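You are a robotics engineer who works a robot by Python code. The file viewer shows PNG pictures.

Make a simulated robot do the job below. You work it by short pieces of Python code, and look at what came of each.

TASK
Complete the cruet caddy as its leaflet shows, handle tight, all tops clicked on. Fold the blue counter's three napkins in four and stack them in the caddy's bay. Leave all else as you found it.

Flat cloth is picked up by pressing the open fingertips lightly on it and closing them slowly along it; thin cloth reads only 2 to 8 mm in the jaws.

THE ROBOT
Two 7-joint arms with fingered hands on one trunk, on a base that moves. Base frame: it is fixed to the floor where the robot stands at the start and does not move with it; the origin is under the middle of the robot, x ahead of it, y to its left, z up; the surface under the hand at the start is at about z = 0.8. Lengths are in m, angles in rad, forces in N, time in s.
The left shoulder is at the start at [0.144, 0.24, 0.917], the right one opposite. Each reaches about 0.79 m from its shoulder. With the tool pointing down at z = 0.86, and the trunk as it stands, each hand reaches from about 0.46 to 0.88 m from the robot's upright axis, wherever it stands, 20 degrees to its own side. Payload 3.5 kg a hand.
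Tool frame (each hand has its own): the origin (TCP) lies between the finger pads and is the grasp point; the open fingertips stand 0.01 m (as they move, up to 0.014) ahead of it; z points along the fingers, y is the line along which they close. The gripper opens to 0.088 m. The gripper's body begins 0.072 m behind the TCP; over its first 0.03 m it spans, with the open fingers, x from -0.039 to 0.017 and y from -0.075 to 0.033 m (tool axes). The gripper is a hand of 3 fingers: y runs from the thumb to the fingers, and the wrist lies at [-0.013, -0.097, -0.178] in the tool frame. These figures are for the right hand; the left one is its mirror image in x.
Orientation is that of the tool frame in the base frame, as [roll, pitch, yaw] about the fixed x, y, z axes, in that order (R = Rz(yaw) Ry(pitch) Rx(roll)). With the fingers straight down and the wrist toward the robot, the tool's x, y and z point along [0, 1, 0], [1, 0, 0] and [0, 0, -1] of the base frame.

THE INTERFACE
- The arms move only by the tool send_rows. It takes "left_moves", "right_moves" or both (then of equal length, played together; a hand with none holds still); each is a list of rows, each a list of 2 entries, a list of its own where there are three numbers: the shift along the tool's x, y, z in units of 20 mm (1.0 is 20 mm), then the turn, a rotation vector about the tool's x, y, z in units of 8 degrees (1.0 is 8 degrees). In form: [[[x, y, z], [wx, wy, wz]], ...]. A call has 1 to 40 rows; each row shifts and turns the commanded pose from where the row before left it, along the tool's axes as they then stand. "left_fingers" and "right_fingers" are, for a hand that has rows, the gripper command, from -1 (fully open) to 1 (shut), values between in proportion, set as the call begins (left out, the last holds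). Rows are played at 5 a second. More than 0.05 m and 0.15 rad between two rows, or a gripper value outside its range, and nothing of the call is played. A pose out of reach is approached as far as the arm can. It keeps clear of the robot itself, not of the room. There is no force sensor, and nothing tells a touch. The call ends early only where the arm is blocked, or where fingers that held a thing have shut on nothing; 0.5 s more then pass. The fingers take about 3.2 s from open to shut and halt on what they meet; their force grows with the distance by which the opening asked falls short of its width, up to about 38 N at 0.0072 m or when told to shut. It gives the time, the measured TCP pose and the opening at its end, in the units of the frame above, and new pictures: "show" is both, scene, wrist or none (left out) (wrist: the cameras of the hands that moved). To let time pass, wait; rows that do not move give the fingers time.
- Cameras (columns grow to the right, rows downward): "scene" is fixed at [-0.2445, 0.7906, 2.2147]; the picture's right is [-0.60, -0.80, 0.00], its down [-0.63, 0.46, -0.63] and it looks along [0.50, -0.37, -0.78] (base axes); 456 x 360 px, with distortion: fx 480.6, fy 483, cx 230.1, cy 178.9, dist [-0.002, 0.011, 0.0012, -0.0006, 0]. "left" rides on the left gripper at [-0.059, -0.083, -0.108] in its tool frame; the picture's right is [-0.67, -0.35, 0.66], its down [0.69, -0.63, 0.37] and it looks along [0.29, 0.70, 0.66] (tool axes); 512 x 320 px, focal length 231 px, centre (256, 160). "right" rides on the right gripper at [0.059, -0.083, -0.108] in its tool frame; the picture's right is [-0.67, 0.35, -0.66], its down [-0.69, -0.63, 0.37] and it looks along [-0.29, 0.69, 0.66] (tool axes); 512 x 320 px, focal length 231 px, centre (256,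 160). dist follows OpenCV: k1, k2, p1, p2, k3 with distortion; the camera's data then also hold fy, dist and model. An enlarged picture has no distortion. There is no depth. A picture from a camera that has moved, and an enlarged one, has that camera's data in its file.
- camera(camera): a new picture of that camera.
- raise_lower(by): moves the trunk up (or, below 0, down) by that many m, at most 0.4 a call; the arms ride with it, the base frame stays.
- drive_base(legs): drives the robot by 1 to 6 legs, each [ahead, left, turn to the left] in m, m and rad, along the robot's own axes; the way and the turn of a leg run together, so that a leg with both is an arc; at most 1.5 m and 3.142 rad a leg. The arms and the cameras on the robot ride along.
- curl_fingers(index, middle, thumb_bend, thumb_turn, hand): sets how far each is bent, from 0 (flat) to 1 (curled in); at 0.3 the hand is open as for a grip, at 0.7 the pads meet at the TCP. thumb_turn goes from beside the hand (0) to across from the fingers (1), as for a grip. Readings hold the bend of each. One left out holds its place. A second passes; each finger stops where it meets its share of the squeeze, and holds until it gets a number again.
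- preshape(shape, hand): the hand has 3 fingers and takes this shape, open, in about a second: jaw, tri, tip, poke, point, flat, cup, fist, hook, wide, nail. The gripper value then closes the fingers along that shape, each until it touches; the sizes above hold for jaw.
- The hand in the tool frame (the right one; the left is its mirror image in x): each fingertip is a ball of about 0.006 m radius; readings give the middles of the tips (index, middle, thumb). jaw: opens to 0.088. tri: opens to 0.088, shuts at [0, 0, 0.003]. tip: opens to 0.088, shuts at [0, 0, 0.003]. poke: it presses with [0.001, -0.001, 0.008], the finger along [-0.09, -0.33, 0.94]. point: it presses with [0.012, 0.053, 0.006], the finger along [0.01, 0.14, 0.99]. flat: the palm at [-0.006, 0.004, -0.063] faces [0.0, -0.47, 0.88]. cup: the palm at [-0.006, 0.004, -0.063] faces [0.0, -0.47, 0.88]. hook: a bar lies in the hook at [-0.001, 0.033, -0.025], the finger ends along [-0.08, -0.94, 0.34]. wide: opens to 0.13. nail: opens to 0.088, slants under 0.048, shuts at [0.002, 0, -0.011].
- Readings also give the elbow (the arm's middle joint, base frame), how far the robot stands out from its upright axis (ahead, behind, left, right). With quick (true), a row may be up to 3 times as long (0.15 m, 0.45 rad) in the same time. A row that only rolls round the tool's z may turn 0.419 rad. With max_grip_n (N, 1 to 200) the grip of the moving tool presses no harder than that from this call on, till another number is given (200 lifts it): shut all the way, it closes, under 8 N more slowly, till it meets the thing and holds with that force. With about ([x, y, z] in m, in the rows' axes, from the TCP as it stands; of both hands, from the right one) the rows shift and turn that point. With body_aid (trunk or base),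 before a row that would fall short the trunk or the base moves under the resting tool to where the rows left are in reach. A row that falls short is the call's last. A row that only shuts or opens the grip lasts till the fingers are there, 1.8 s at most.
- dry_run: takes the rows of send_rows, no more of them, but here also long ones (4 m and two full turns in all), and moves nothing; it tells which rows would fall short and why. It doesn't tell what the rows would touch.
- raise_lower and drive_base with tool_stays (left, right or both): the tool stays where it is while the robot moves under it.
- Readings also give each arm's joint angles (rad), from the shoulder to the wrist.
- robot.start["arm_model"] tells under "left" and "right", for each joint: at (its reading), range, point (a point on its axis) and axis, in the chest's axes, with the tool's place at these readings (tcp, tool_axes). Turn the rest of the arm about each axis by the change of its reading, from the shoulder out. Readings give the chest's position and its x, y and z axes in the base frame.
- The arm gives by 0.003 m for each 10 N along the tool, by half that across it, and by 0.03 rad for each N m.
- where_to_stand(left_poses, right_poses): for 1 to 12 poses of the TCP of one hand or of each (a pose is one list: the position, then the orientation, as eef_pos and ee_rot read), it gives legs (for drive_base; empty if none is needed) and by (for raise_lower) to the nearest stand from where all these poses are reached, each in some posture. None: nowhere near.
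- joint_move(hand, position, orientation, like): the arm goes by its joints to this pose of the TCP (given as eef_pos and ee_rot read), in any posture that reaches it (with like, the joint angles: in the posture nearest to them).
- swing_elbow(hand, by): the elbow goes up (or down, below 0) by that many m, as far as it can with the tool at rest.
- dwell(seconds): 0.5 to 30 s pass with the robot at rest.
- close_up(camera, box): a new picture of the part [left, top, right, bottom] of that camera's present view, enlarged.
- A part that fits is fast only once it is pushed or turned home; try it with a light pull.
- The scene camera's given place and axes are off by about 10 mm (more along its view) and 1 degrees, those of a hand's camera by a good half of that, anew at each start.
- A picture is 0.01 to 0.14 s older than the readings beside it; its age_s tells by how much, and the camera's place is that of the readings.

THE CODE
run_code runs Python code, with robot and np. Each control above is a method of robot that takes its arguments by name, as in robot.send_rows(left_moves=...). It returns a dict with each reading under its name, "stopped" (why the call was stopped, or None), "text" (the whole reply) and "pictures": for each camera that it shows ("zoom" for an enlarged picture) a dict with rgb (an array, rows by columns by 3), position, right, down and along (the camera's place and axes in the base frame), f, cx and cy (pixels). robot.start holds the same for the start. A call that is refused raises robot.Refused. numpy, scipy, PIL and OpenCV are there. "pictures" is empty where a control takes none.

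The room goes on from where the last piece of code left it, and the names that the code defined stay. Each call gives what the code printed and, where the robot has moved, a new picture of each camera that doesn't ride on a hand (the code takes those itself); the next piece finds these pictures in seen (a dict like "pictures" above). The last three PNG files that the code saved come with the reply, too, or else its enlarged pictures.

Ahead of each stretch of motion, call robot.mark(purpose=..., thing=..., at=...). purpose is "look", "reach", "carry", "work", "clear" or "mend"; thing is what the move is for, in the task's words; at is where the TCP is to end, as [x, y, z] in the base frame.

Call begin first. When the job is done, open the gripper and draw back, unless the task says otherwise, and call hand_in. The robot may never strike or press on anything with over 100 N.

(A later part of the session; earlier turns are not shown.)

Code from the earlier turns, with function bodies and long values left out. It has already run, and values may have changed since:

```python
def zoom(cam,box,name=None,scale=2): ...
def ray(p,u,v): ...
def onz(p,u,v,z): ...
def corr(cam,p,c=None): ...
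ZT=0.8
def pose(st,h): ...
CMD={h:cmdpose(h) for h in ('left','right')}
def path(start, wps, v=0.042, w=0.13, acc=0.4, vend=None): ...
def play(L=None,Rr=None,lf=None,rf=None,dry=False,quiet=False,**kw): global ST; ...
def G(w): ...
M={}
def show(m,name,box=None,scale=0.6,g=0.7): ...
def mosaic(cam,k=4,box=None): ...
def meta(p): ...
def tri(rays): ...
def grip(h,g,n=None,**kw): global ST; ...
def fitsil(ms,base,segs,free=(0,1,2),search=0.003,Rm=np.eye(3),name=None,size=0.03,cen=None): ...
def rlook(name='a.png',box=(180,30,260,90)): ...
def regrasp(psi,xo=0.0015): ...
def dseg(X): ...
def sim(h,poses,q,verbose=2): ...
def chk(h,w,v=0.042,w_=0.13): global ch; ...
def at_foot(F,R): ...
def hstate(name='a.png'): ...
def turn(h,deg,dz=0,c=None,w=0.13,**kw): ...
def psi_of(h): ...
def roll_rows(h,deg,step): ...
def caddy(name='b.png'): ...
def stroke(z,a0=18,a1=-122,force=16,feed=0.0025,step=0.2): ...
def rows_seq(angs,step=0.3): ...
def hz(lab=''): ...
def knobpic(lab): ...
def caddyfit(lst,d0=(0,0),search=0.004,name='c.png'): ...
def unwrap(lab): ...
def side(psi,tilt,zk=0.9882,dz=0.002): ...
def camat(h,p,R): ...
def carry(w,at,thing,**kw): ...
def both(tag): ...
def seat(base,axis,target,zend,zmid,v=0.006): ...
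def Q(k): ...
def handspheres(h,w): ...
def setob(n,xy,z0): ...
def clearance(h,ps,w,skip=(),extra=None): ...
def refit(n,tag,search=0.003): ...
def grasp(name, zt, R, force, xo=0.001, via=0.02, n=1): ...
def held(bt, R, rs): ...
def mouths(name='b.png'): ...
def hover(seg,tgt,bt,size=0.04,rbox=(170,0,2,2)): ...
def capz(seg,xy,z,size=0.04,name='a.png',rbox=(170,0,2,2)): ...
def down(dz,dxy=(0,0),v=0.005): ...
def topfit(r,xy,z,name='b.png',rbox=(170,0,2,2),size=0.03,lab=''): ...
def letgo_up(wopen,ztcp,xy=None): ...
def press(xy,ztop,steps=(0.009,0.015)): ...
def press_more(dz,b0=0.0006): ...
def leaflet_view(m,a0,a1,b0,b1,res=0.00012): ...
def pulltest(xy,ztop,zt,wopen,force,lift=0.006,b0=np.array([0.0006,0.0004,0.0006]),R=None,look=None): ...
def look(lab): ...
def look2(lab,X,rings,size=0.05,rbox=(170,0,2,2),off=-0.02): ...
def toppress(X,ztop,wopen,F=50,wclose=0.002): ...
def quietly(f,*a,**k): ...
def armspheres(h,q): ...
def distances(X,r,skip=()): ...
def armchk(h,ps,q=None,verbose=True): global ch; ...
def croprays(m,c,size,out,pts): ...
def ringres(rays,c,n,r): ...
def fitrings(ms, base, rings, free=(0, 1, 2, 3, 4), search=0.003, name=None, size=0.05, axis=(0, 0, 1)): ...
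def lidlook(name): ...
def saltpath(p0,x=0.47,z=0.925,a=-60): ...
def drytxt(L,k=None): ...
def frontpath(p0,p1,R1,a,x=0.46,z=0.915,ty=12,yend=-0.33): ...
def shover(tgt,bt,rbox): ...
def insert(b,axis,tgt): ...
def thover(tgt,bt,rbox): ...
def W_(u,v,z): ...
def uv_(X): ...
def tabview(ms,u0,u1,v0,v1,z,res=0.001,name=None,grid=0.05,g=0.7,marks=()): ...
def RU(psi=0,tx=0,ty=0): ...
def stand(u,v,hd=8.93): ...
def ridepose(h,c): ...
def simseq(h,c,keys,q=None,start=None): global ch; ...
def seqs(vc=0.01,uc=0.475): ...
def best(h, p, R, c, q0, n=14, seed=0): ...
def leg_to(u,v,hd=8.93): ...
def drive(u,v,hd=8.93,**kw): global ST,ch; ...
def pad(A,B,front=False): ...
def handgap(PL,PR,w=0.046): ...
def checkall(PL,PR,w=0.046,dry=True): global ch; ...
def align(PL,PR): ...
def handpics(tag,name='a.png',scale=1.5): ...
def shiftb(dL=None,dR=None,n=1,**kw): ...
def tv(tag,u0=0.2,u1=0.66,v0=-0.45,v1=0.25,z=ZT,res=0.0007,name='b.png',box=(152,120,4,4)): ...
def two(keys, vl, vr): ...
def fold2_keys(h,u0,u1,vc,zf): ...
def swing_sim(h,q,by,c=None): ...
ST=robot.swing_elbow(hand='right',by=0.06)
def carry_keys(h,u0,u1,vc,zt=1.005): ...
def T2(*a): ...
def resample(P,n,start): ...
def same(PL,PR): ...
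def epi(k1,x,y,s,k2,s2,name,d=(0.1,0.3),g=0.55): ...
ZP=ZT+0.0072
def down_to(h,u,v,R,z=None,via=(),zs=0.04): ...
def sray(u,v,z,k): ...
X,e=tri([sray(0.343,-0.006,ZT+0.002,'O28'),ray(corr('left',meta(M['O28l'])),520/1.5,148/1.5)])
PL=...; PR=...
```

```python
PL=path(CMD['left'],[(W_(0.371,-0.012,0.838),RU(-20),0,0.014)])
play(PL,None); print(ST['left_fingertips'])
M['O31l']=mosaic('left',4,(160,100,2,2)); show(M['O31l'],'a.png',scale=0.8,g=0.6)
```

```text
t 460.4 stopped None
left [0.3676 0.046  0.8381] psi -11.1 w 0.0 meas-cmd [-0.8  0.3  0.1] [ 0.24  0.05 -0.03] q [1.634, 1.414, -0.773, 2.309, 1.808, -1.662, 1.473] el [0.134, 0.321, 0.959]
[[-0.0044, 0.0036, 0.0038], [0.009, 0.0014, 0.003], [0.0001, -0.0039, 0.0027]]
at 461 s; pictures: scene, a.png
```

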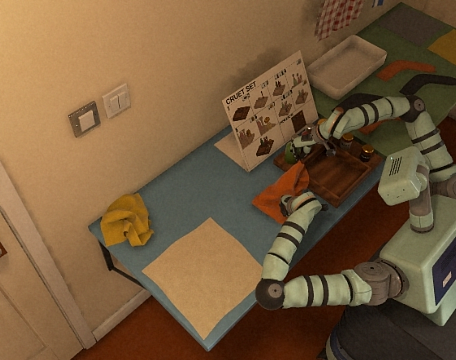

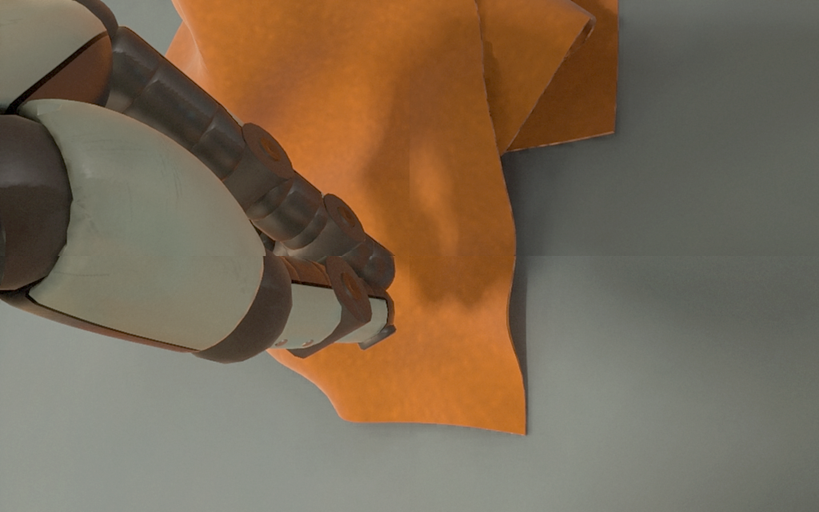

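```python
tabview([M['O31l']],0.32,0.44,-0.08,0.05,ZT+0.001,0.00016,'c.png',grid=0.01)
```

```text
at 461 s; pictures: c.png
```

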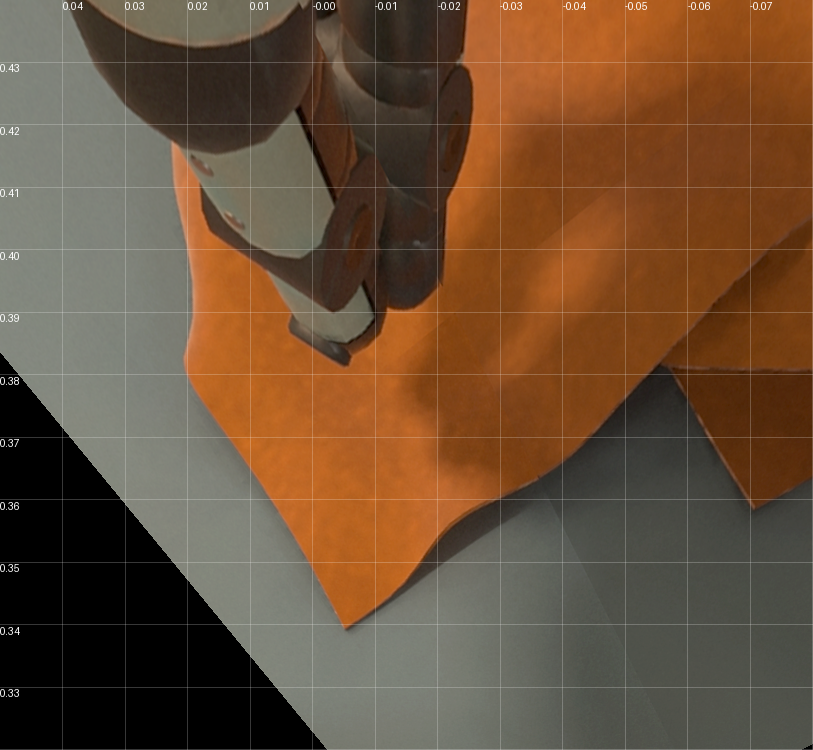

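```python
robot.mark(purpose='mend',thing='orange napkin, second corner',at=[float(a) for a in W_(0.382,-0.010,ZP)])
play([CMD['left']],None,lf=G(0.032),quiet=True)
PL=path(CMD['left'],[(W_(0.382,-0.010,0.825),RU(5,-2),0.008,0.02),(W_(0.382,-0.010,ZP+0.004),RU(5,-2),0,0.01),(W_(0.382,-0.010,ZP-0.0005),RU(5,-2),0,0.005)])
play(PL,None); print(ST['left_fingertips'])
def tipz(h):
    p,R=pose(ST,h); return ((p+np.array(ST[h+'_fingertips'])@R.T)[:,2]-0.006-ZT).round(4)
print(tipz('left'))
M['O32l']=mosaic('left',4,(160,100,2,2)); show(M['O32l'],'a.png',scale=0.8,g=0.6)
```

```text
t 464.6 stopped None
left [0.3785 0.0491 0.8115] psi 14.2 w 0.0301 meas-cmd [-0.4 -0.3  3.2] [-0.12 -0.01  0.29] q [1.761, 1.314, -1.011, 2.34, 1.721, -1.963, 2.147] el [0.166, 0.301, 0.963]
[[-0.0048, 0.0225, 0.0038], [0.0085, 0.0218, 0.0025], [0.0008, -0.0228, 0.0031]]
[0.0009 0.0022 0.0001]
at 465 s; pictures: scene, a.png
```

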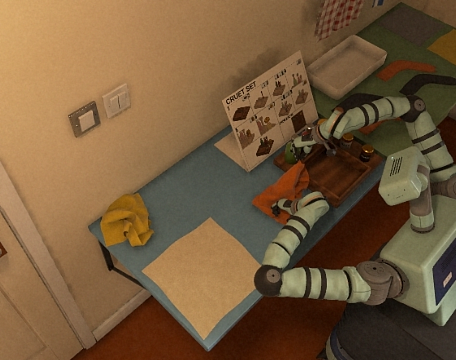

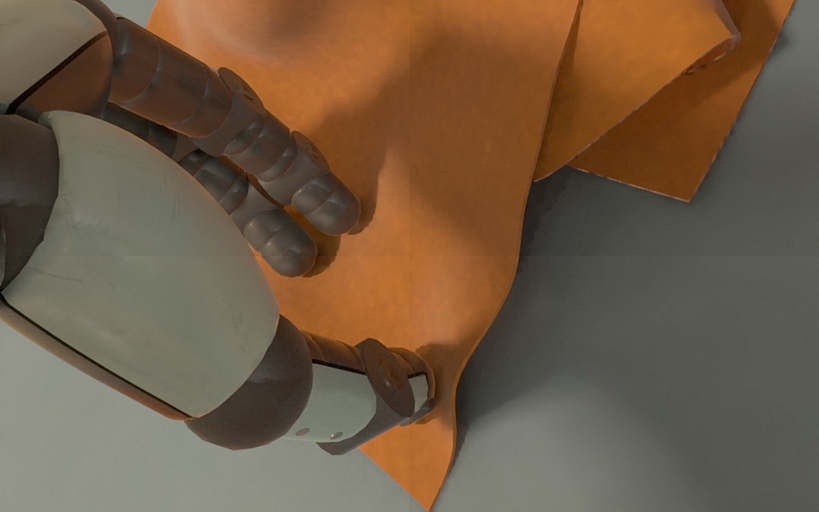

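```python
play([CMD['left']],None,lf=1,max_grip_n=15); print(ST['left_fingertips'],tipz('left'))
M['O33l']=mosaic('left',4,(160,100,2,2)); show(M['O33l'],'a.png',scale=0.8,g=0.6)
PL=path(CMD['left'],[(W_(0.381,-0.006,0.84),RU(5,-2),0,0.014)])
play(PL,None); print(ST['left_fingertips'])
M['O34l']=mosaic('left',4,(160,100,2,2)); show(M['O34l'],'b.png',scale=0.8,g=0.6)
```

```text
t 466.8 stopped None
left [0.3778 0.0491 0.8117] psi 14.2 w 0.0 meas-cmd [-1.1 -0.3  3.4] [-0.09 -0.12  0.29] q [1.763, 1.316, -1.011, 2.344, 1.721, -1.963, 2.149] el [0.166, 0.302, 0.963]
[[-0.0056, 0.0009, 0.003], [0.0087, 0.0014, 0.0026], [0.0004, -0.0083, 0.0025]] [0.0012 0.0016 0.0013]
t 467.9 stopped None
left [0.3766 0.0535 0.8406] psi 14.1 w 0.0 meas-cmd [-0.7  0.3  0.6] [-0.09 -0.12  0.18] q [1.834, 1.349, -0.986, 2.328, 1.826, -1.986, 2.126] el [0.16, 0.303, 0.981]
[[-0.0056, 0.0009, 0.003], [0.0087, 0.0014, 0.0026], [0.0004, -0.0083, 0.0025]]
at 468 s; pictures: scene, a.png, b.png
```

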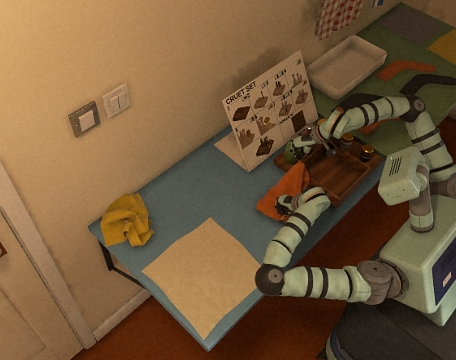

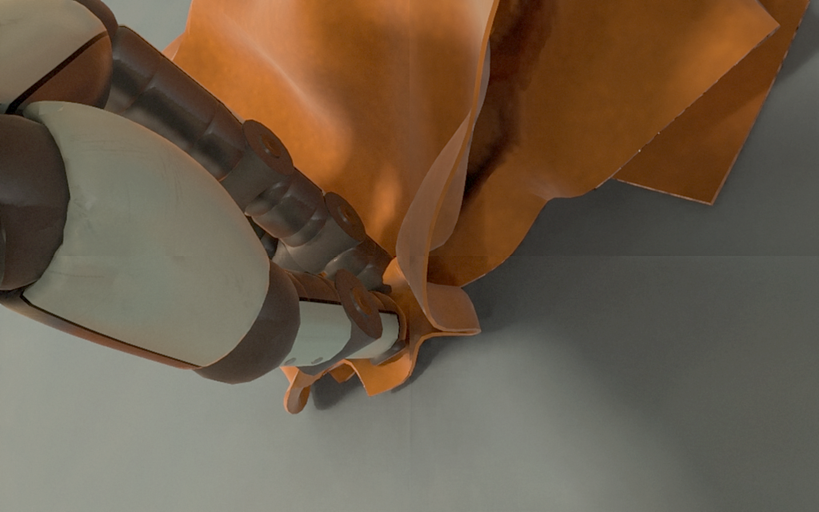

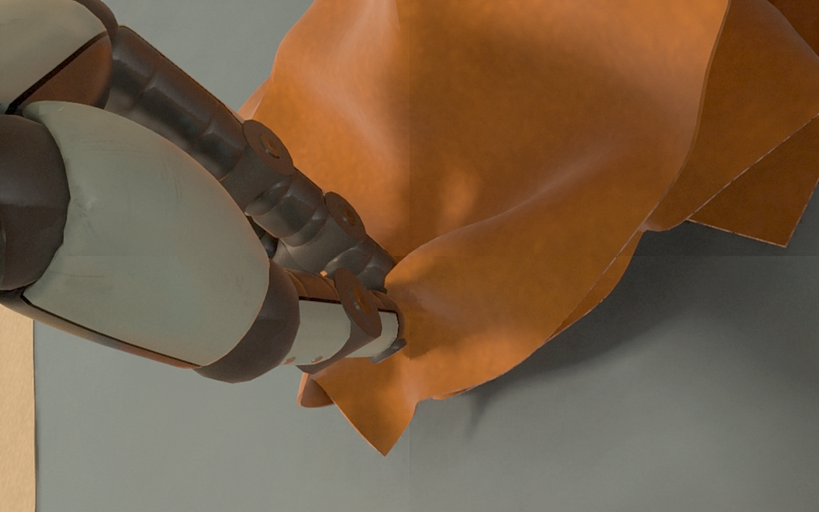

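```python
robot.mark(purpose='work',thing='orange napkin, spread by two corners',at=[float(a) for a in W_(0.335,0.125,1.11)])
PL=path(CMD['left'],[(W_(0.37,0.07,0.98),RU(3,-4),0.06,0.03),(W_(0.335,0.128,1.11),RU(0,-8),0,0.028)])
PR=path(CMD['right'],[(W_(0.40,-0.13,1.02),RU(12,-4),0.06,0.03),(W_(0.335,-0.112,1.11),RU(0,-8),0,0.028)])
PL,PR=same(PL,PR); print(max(np.linalg.norm(a[0]-b[0]) for a,b in zip(PL,PR)).round(3))
if checkall(PL,PR,0.0):
    play(PL,PR)
    handpics('O35'); M['O35']=mosaic('scene',6,(210,110,2,3)); show(M['O35'],'b.png',scale=0.9)
```

```text
0.24
clearance mm {}
arm: ik err 0.000 end elbow [0.067 0.32  1.059] q [ 2.3   1.65 -0.75  1.84  2.51 -2.35  1.62] {}
clearance mm {}
arm: ik err 0.000 end elbow [ 0.238 -0.366  1.194] q [ 2.94  0.66 -1.45  1.44  2.39 -2.04  2.07] {}
hand gap mm 59 at 6
13 rows; ['every row is in reach']
t 471.0 stopped None
left [0.3108 0.1792 1.1099] psi 8.9 w 0.0 meas-cmd [-0.3  0.8 -0.1] [-0.04  0.28 -0.04] q [2.327, 1.648, -0.768, 1.838, 2.534, -2.372, 1.641] el [0.065, 0.32, 1.062]
right [ 0.3484 -0.0584  1.1107] psi 9.2 w 0.0 meas-cmd [0.1 0.2 0.7] [-0.05  0.28  0.25] q [2.843, 0.646, -1.288, 1.44, 2.391, -2.218, 2.178] el [0.255, -0.362, 1.18]
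at 472 s; pictures: scene, a.png, b.png
```

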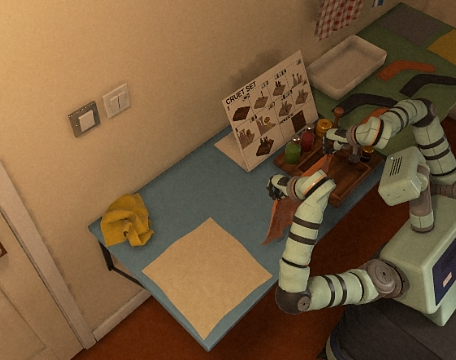

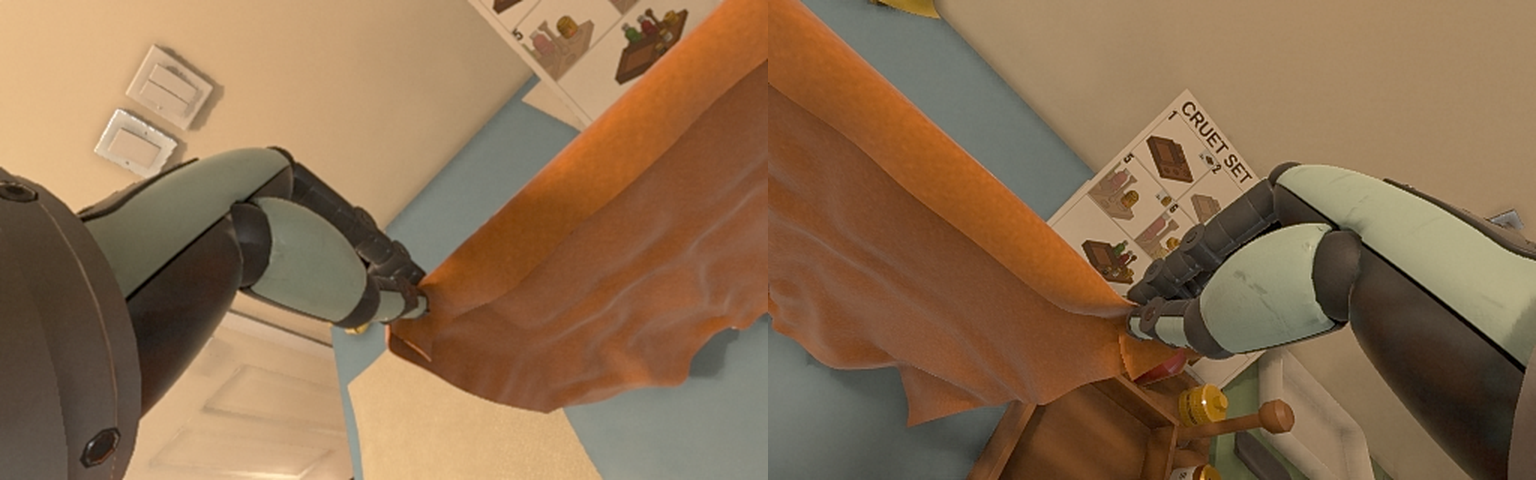

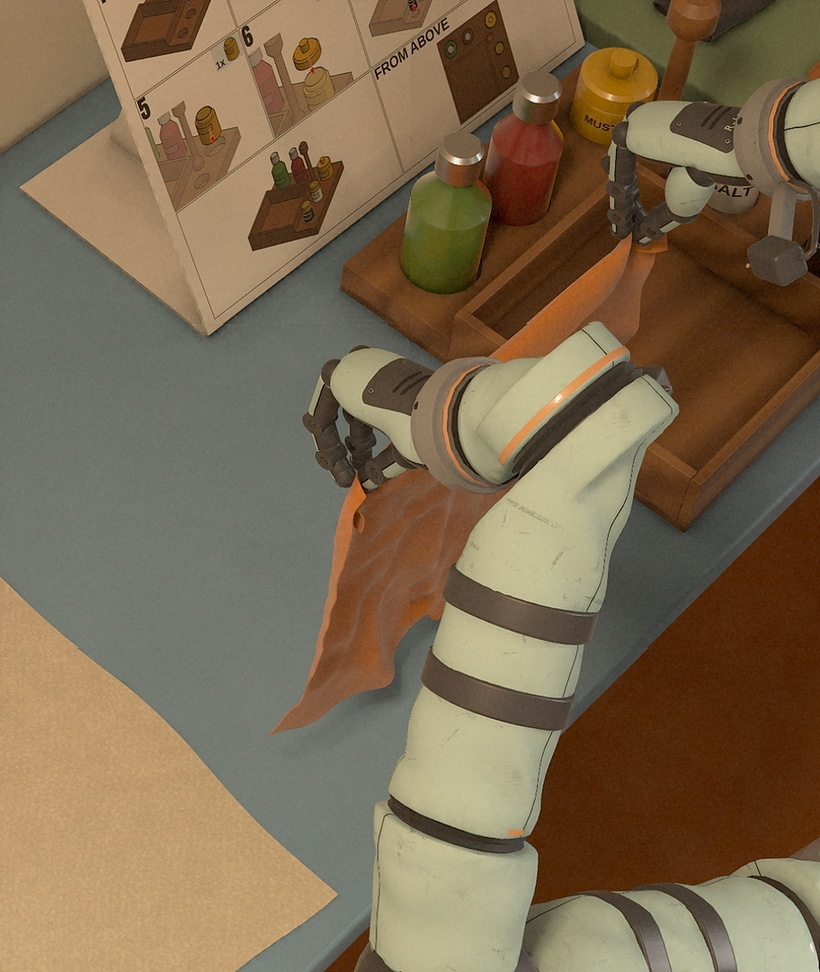

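```python
M['O36l']=mosaic('left',4,(256,0,2,4)); show(M['O36l'],'a.png',scale=0.75,g=0.6)
M['O36r']=mosaic('right',4,(0,0,3,4)); show(M['O36r'],'b.png',scale=0.75,g=0.6)
M['O36']=mosaic('scene',6,(210,110,2,3)); show(M['O36'],'c.png',scale=0.9)
T2(('O35',271,735,0.9),('O35l',548,412,1.5))
```

```text
[0.338 0.17  0.88 ] [0.003 0.003]
at 472 s; pictures: a.png, b.png, c.png
```

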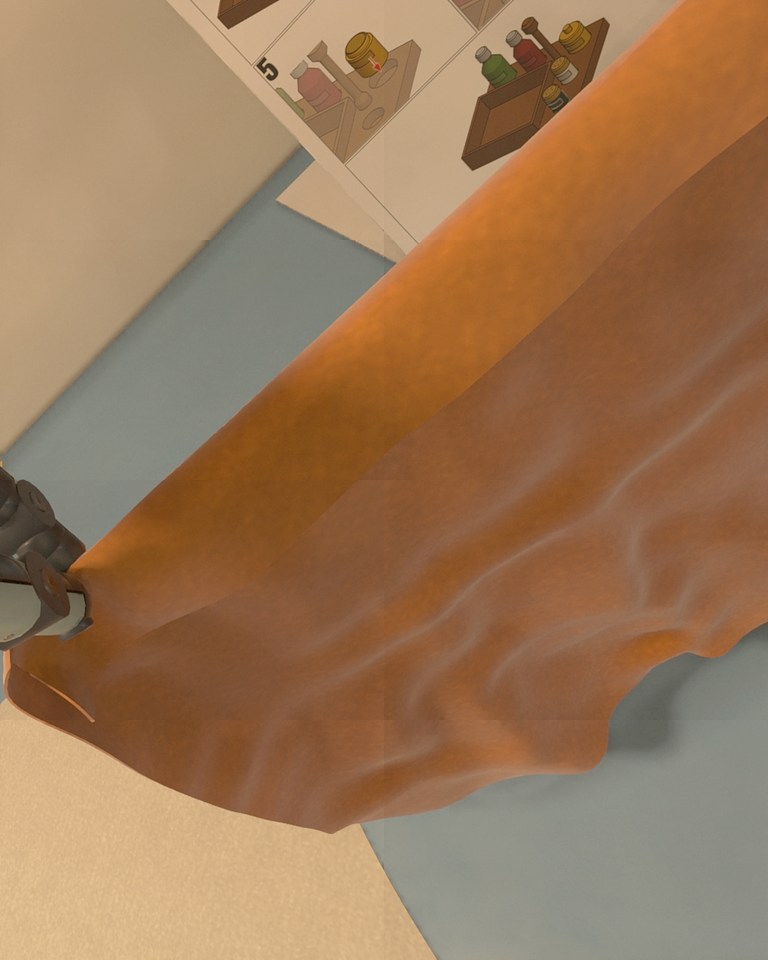

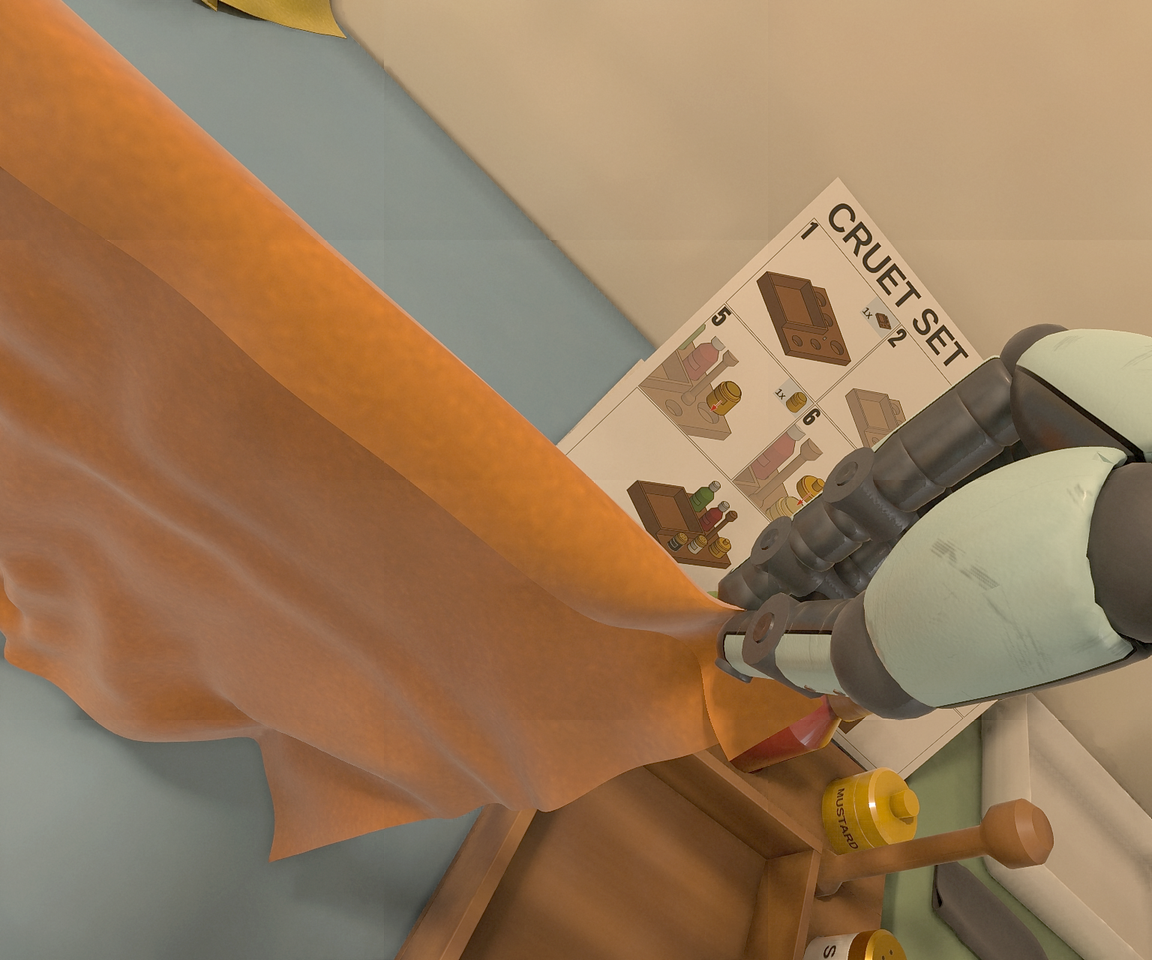

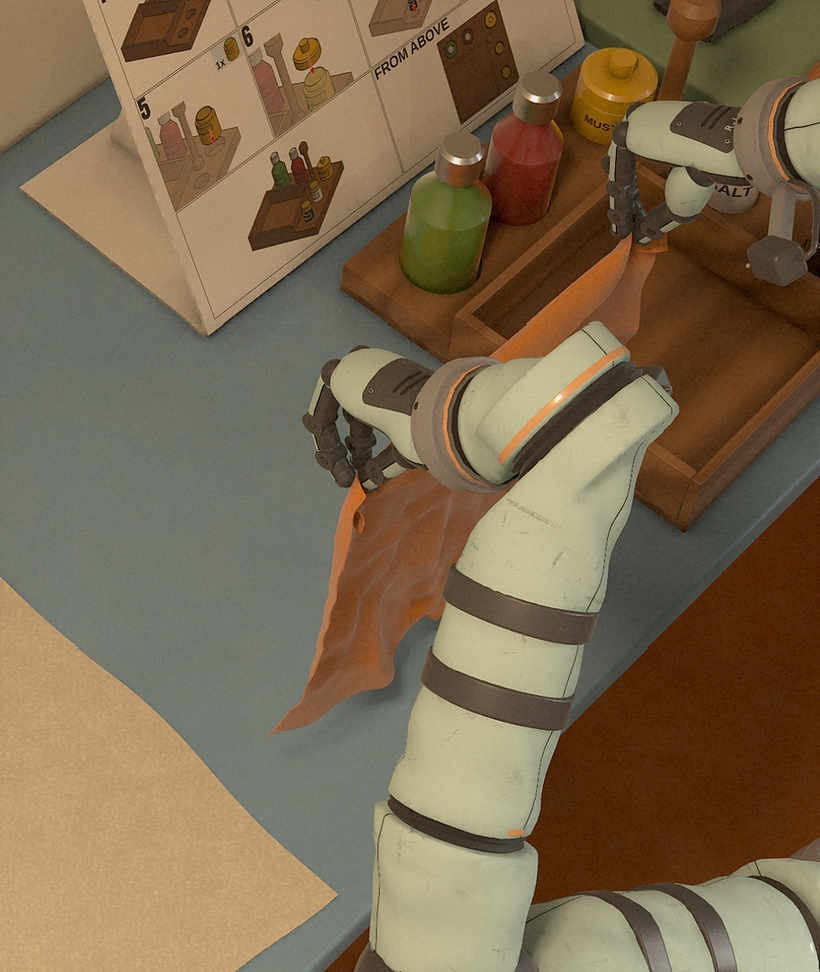

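```python
q=corr('right',meta(M['O36r'])); print([uv_(onz(q,272/0.75,861/0.75,z)).round(3) for z in (0.85,0.87)])
robot.mark(purpose='work',thing='orange napkin, first fold',at=[float(a) for a in W_(0.39,0.12,0.822)])
PL,PR=two([(0.35,1.055,-8,0.02,0.022),(0.47,0.94,-8,0.05,0.024),(0.555,0.895,-8,0,0.02)],0.121,-0.122)
if checkall(PL,PR,0.0):
    play(PL,PR)
    handpics('O37'); tv('O37',0.25,0.62,-0.22,0.22,z=ZT+0.001,res=0.0005,name='b.png')
```

```text
[array([ 0.318, -0.099,  0.85 ]), array([ 0.313, -0.097,  0.87 ])]
clearance mm {}
arm: ik err 0.000 end elbow [0.161 0.306 0.958] q [ 1.7   1.32 -0.79  1.57  1.61 -1.53  1.1 ] {}
clearance mm {}
arm: ik err 0.000 end elbow [ 0.355 -0.332  1.008] q [ 2.21  0.49 -1.26  1.16  1.54 -1.69  1.69] {}
hand gap mm 75 at 0
16 rows; ['every row is in reach']
t 475.4 stopped None
left [0.5291 0.2054 0.8946] psi 8.9 w 0.0 meas-cmd [-0.4 -0.3 -0.4] [ 0.05  0.42 -0.04] q [1.705, 1.332, -0.789, 1.593, 1.625, -1.557, 1.119] el [0.158, 0.307, 0.96]
right [ 0.568  -0.0342  0.8941] psi 9.2 w 0.0 meas-cmd [ 0.8  0.2 -0.9] [-0.06  0.4   0.25] q [2.187, 0.494, -1.185, 1.183, 1.518, -1.756, 1.698] el [0.357, -0.335, 1.001]
at 476 s; pictures: scene, a.png, b.png
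```

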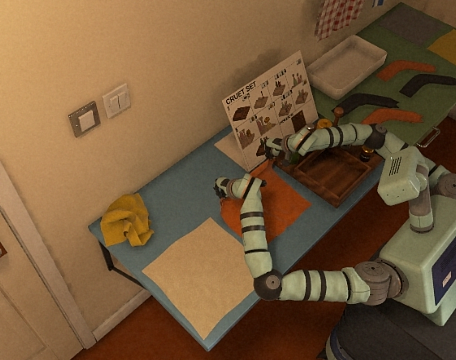

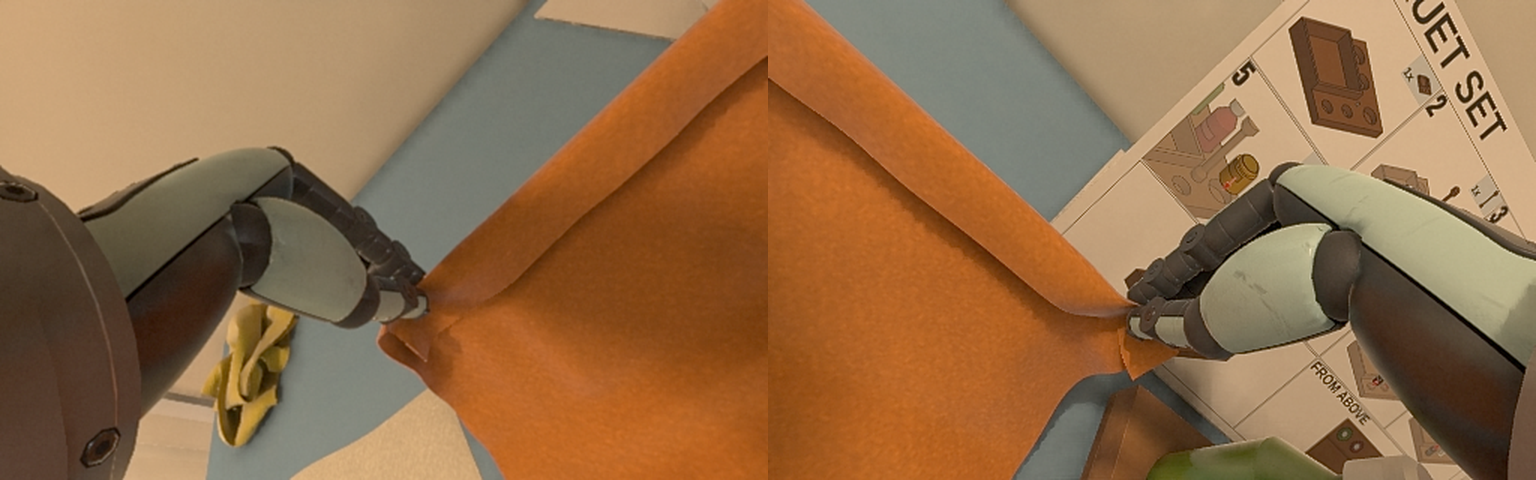

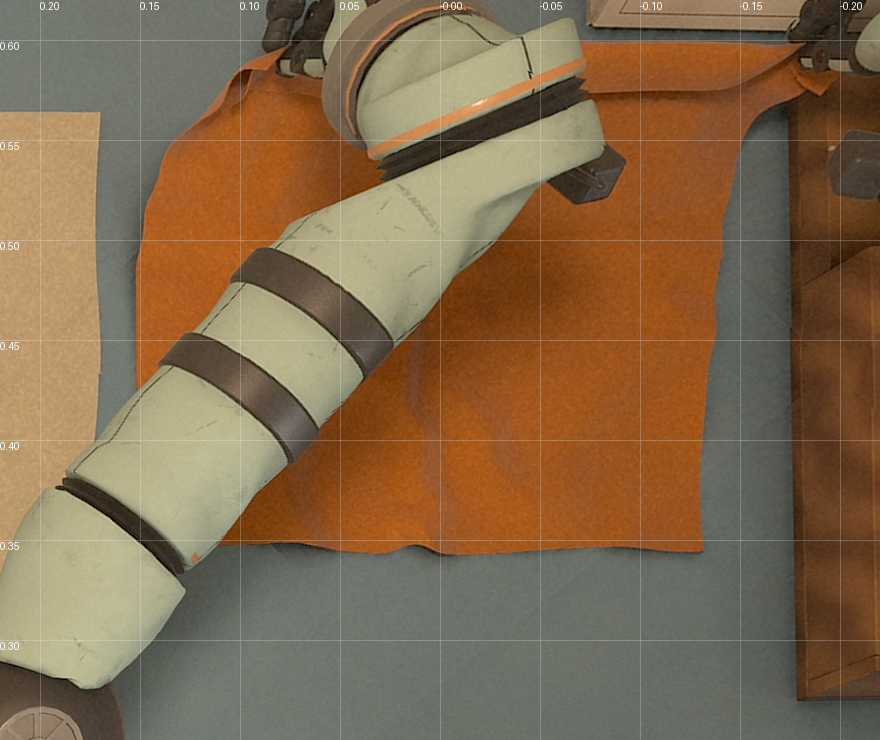

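```python
def back(h,v0,v1,du):
    ks=[(0.495+du/3,0.902,-8,0.04,0.022,0.3),(0.43+du,0.872,-6,0.03,0.02,0.8),(0.397+du,0.843,-3,0.012,0.014,1),(0.402+du,0.819,0,0,0.01,1)]
    return path(CMD[h],[(W_(u,v0+(v1-v0)*f,z),RU(0,t),b,s) for u,z,t,b,s,f in ks])
PL,PR=same(back('left',0.121,0.130,0.011),back('right',-0.122,-0.113,0.0))
if checkall(PL,PR,0.03):
    play(PL,PR)
    handpics('O38'); tv('O38',0.25,0.62,-0.22,0.22,z=ZT+0.002,res=0.0005,name='b.png')
```

```text
clearance mm {}
arm: ik err 0.000 end elbow [0.05  0.347 0.985] q [ 1.42  1.73 -0.79  2.14  1.69 -1.38  1.32] {}
clearance mm {}
arm: ik err 0.000 end elbow [ 0.365 -0.361  0.995] q [ 2.16  0.58 -1.32  1.77  1.77 -1.98  2.31] {'pepper': (57, 12, 4)}
hand gap mm 77 at 0
13 rows; ['every row is in reach']
t 478.5 stopped None
left [0.387  0.1922 0.8198] psi 9.0 w 0.0 meas-cmd [-0.8 -0.3  0.8] [-0.12  0.01  0.08] q [1.421, 1.74, -0.768, 2.154, 1.705, -1.393, 1.337] el [0.045, 0.347, 0.987]
right [ 0.4147 -0.0492  0.8184] psi 8.8 w 0.0 meas-cmd [ 0.   0.  -0.6] [-0.16 -0.12 -0.15] q [2.182, 0.588, -1.332, 1.785, 1.78, -1.976, 2.323] el [0.362, -0.362, 1.002]
at 479 s; pictures: scene, a.png, b.png
```

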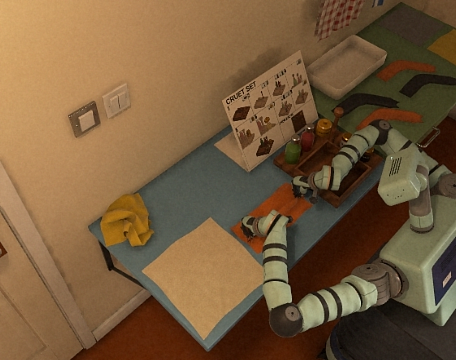

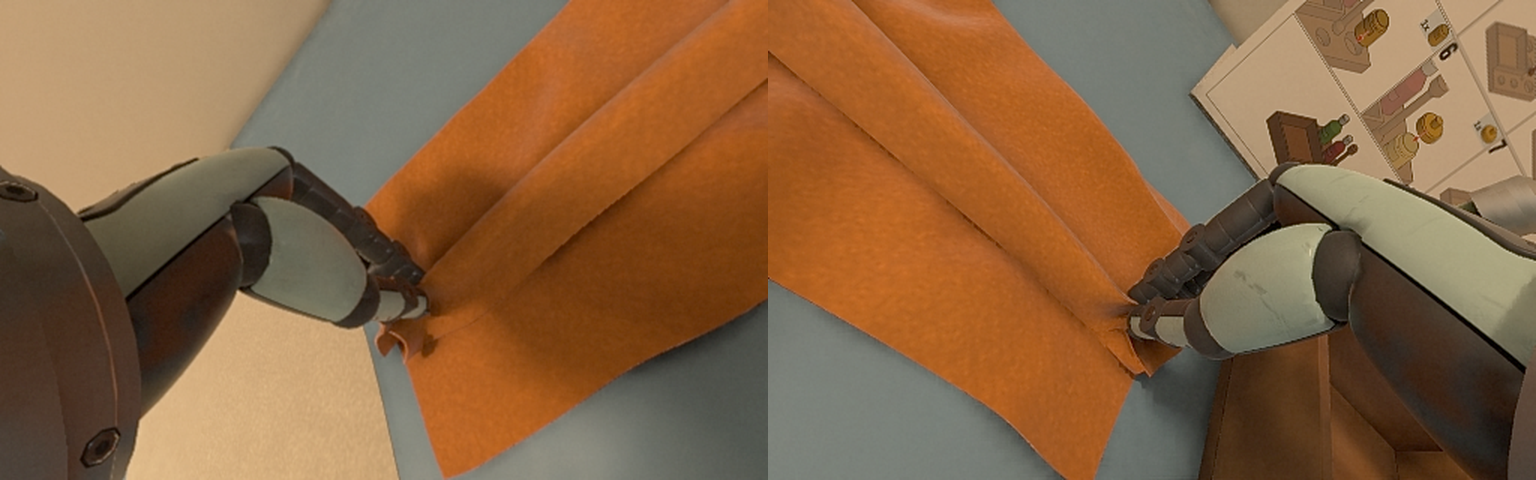

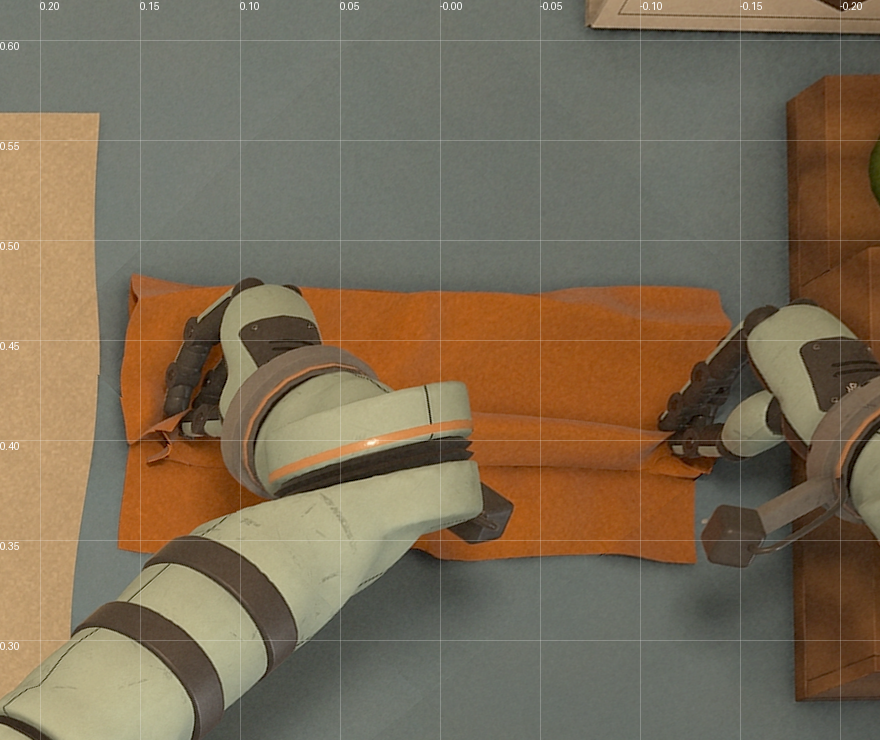

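```python
robot.mark(purpose='mend',thing='orange napkin, first fold lay too near',at=[float(a) for a in W_(0.413,0.13,0.82)])
def fwd(h,v,du):
    ks=[(0.425+du,0.865,-3,0.03,0.02),(0.515+du,0.878,-6,0.04,0.024),(0.56+du,0.848,-8,0,0.018)]
    return path(CMD[h],[(W_(u,v,z),RU(0,t),b,s) for u,z,t,b,s in ks])
PL,PR=same(fwd('left',0.130,0.008),fwd('right',-0.113,0.0))
if checkall(PL,PR,0.0):
    play(PL,PR)
    handpics('O39'); tv('O39',0.25,0.62,-0.22,0.22,z=ZT+0.002,res=0.0005,name='b.png')
```

```text
clearance mm {}
arm: ik err 0.000 end elbow [0.161 0.308 0.934] q [ 1.59  1.29 -0.78  1.55  1.51 -1.42  1.05] {}
clearance mm {}
arm: ik err 0.000 end elbow [ 0.36  -0.325  0.972] q [ 2.11  0.44 -1.22  1.16  1.41 -1.67  1.71] {'pepper': (41, 9, 4)}
hand gap mm 77 at 9
10 rows; ['every row is in reach']
t 481.0 stopped None
left [0.5404 0.2165 0.8478] psi 8.8 w 0.0 meas-cmd [-0.5 -0.1 -0.2] [-0.18  0.38 -0.15] q [1.611, 1.318, -0.801, 1.573, 1.531, -1.421, 1.065] el [0.156, 0.31, 0.94]
right [ 0.571  -0.0245  0.8482] psi 9.1 w 0.0 meas-cmd [0.2 0.2 0.2] [-0.13  0.1   0.13] q [2.114, 0.456, -1.206, 1.185, 1.417, -1.698, 1.723] el [0.36, -0.328, 0.974]
at 481 s; pictures: scene, a.png, b.png
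```

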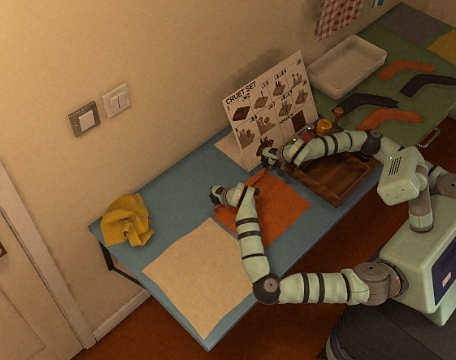

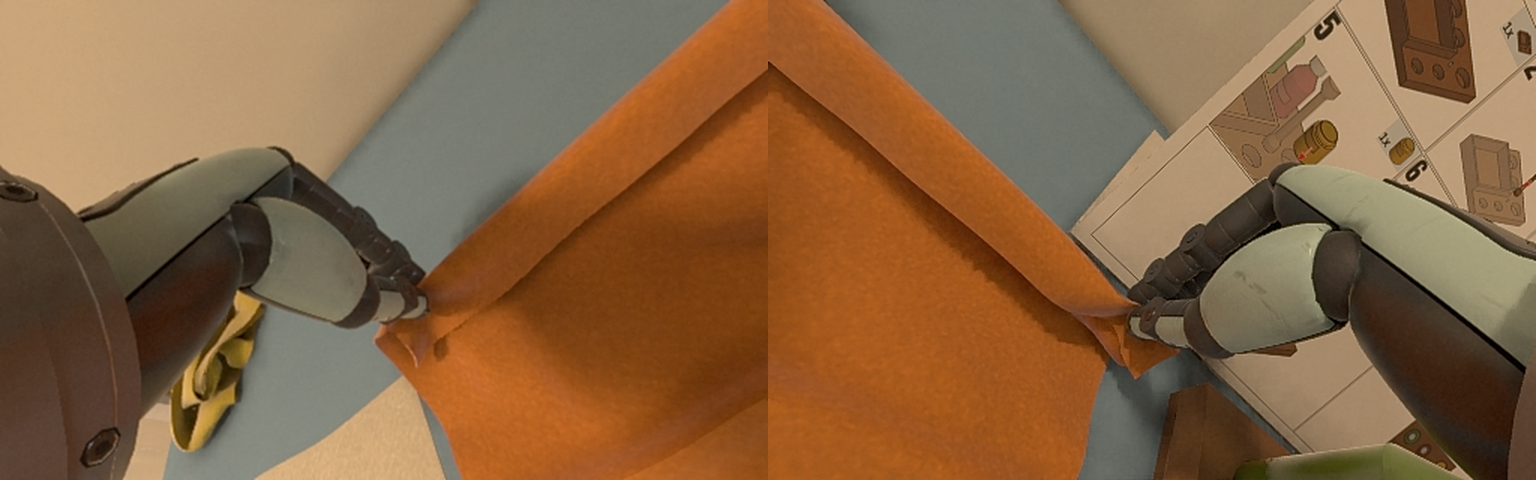

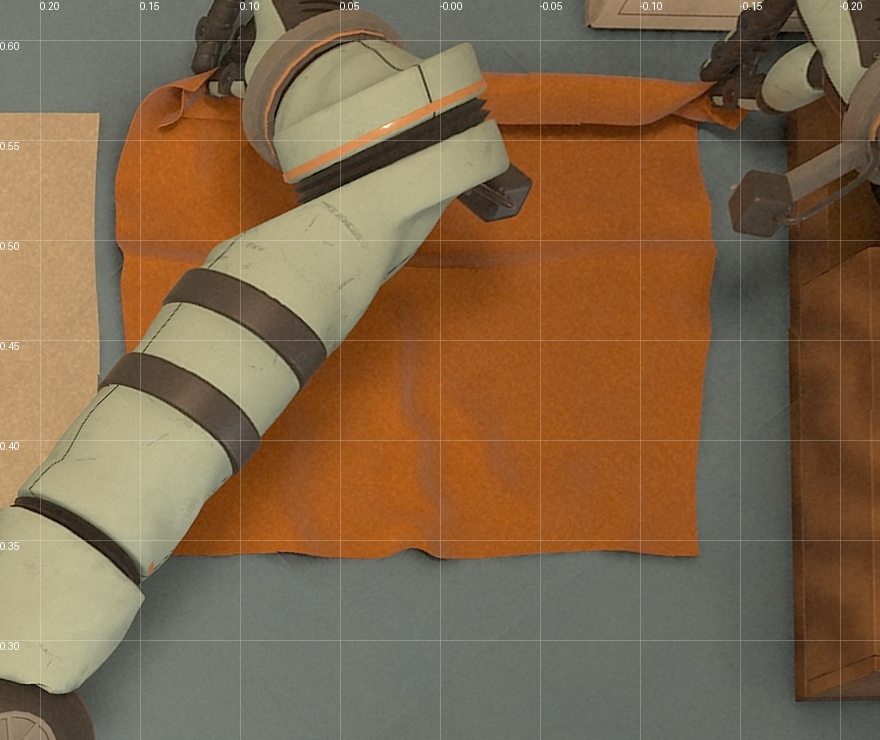

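```python
robot.mark(purpose='work',thing='orange napkin, first fold',at=[float(a) for a in W_(0.408,0.13,0.82)])
def back2(h,v,du):
    ks=[(0.525+du,0.858,-8,0.02,0.02),(0.45+du,0.856,-6,0.03,0.022),(0.397+du,0.838,-3,0.01,0.014),(0.397+du,0.820,0,0,0.01)]
    return path(CMD[h],[(W_(u,v,z),RU(0,t),b,s) for u,z,t,b,s in ks])
PL,PR=same(back2('left',0.131,0.010),back2('right',-0.112,0.0))
if checkall(PL,PR,0.03):
    play(PL,PR)
    handpics('O40'); tv('O40',0.25,0.62,-0.22,0.22,z=ZT+0.002,res=0.0005,name='b.png')
```

```text
clearance mm {}
arm: ik err 0.000 end elbow [0.044 0.347 0.988] q [ 1.42  1.75 -0.78  2.16  1.7  -1.37  1.33] {}
clearance mm {}
arm: ik err 0.000 end elbow [ 0.366 -0.36   0.992] q [ 2.15  0.57 -1.3   1.79  1.78 -2.02  2.33] {'pepper': (39, 0, 4)}
hand gap mm 77 at 0
12 rows; ['every row is in reach']
t 483.8 stopped None
left [0.3803 0.1924 0.8208] psi 9.0 w 0.0 meas-cmd [-1.4 -0.2  0.8] [ 0.03 -0.2   0.08] q [1.408, 1.766, -0.756, 2.178, 1.707, -1.381, 1.34] el [0.039, 0.347, 0.991]
right [ 0.4093 -0.0487  0.8202] psi 9.1 w 0.0 meas-cmd [-0.3  0.3  0.2] [ 0.01 -0.09  0.19] q [2.168, 0.583, -1.304, 1.801, 1.789, -2.011, 2.342] el [0.363, -0.361, 0.998]
at 484 s; pictures: scene, a.png, b.png
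```

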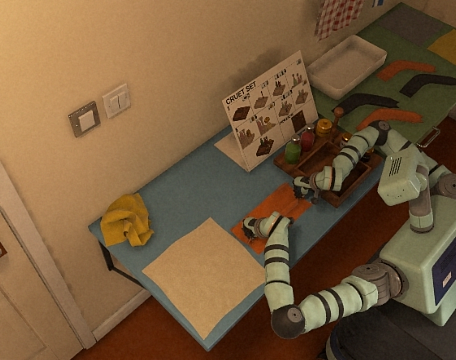

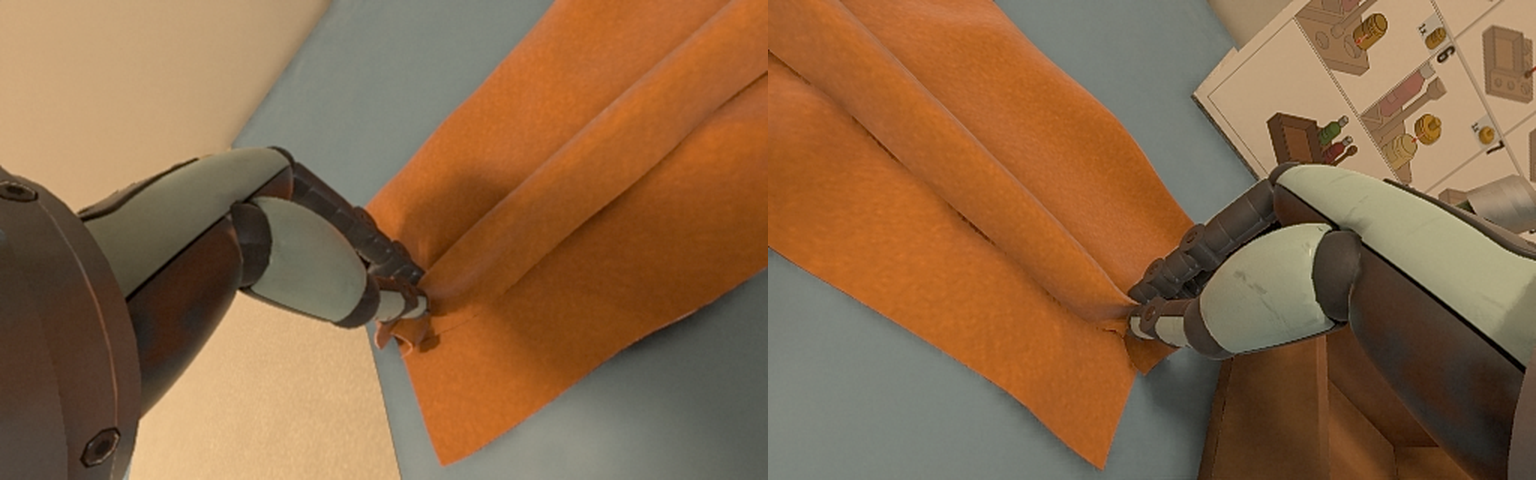

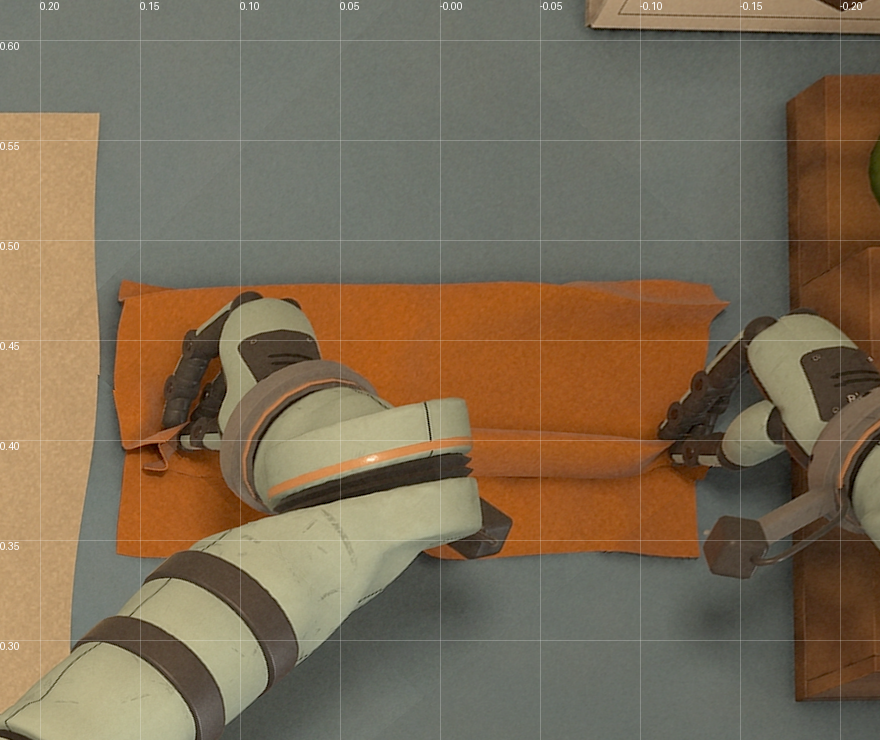

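```python
z=zoom('scene',(225,215,265,250)); show(z,'a.png',scale=2,g=0.6)
M['O41r']=mosaic('right',4,(0,0,3,4)); show(M['O41r'],'b.png',scale=0.75,g=0.6)
z=zoom('scene',(275,175,320,212)); show(z,'c.png',scale=2,g=0.6)
```

```text
at 484 s; pictures: a.png, b.png, c.png
```

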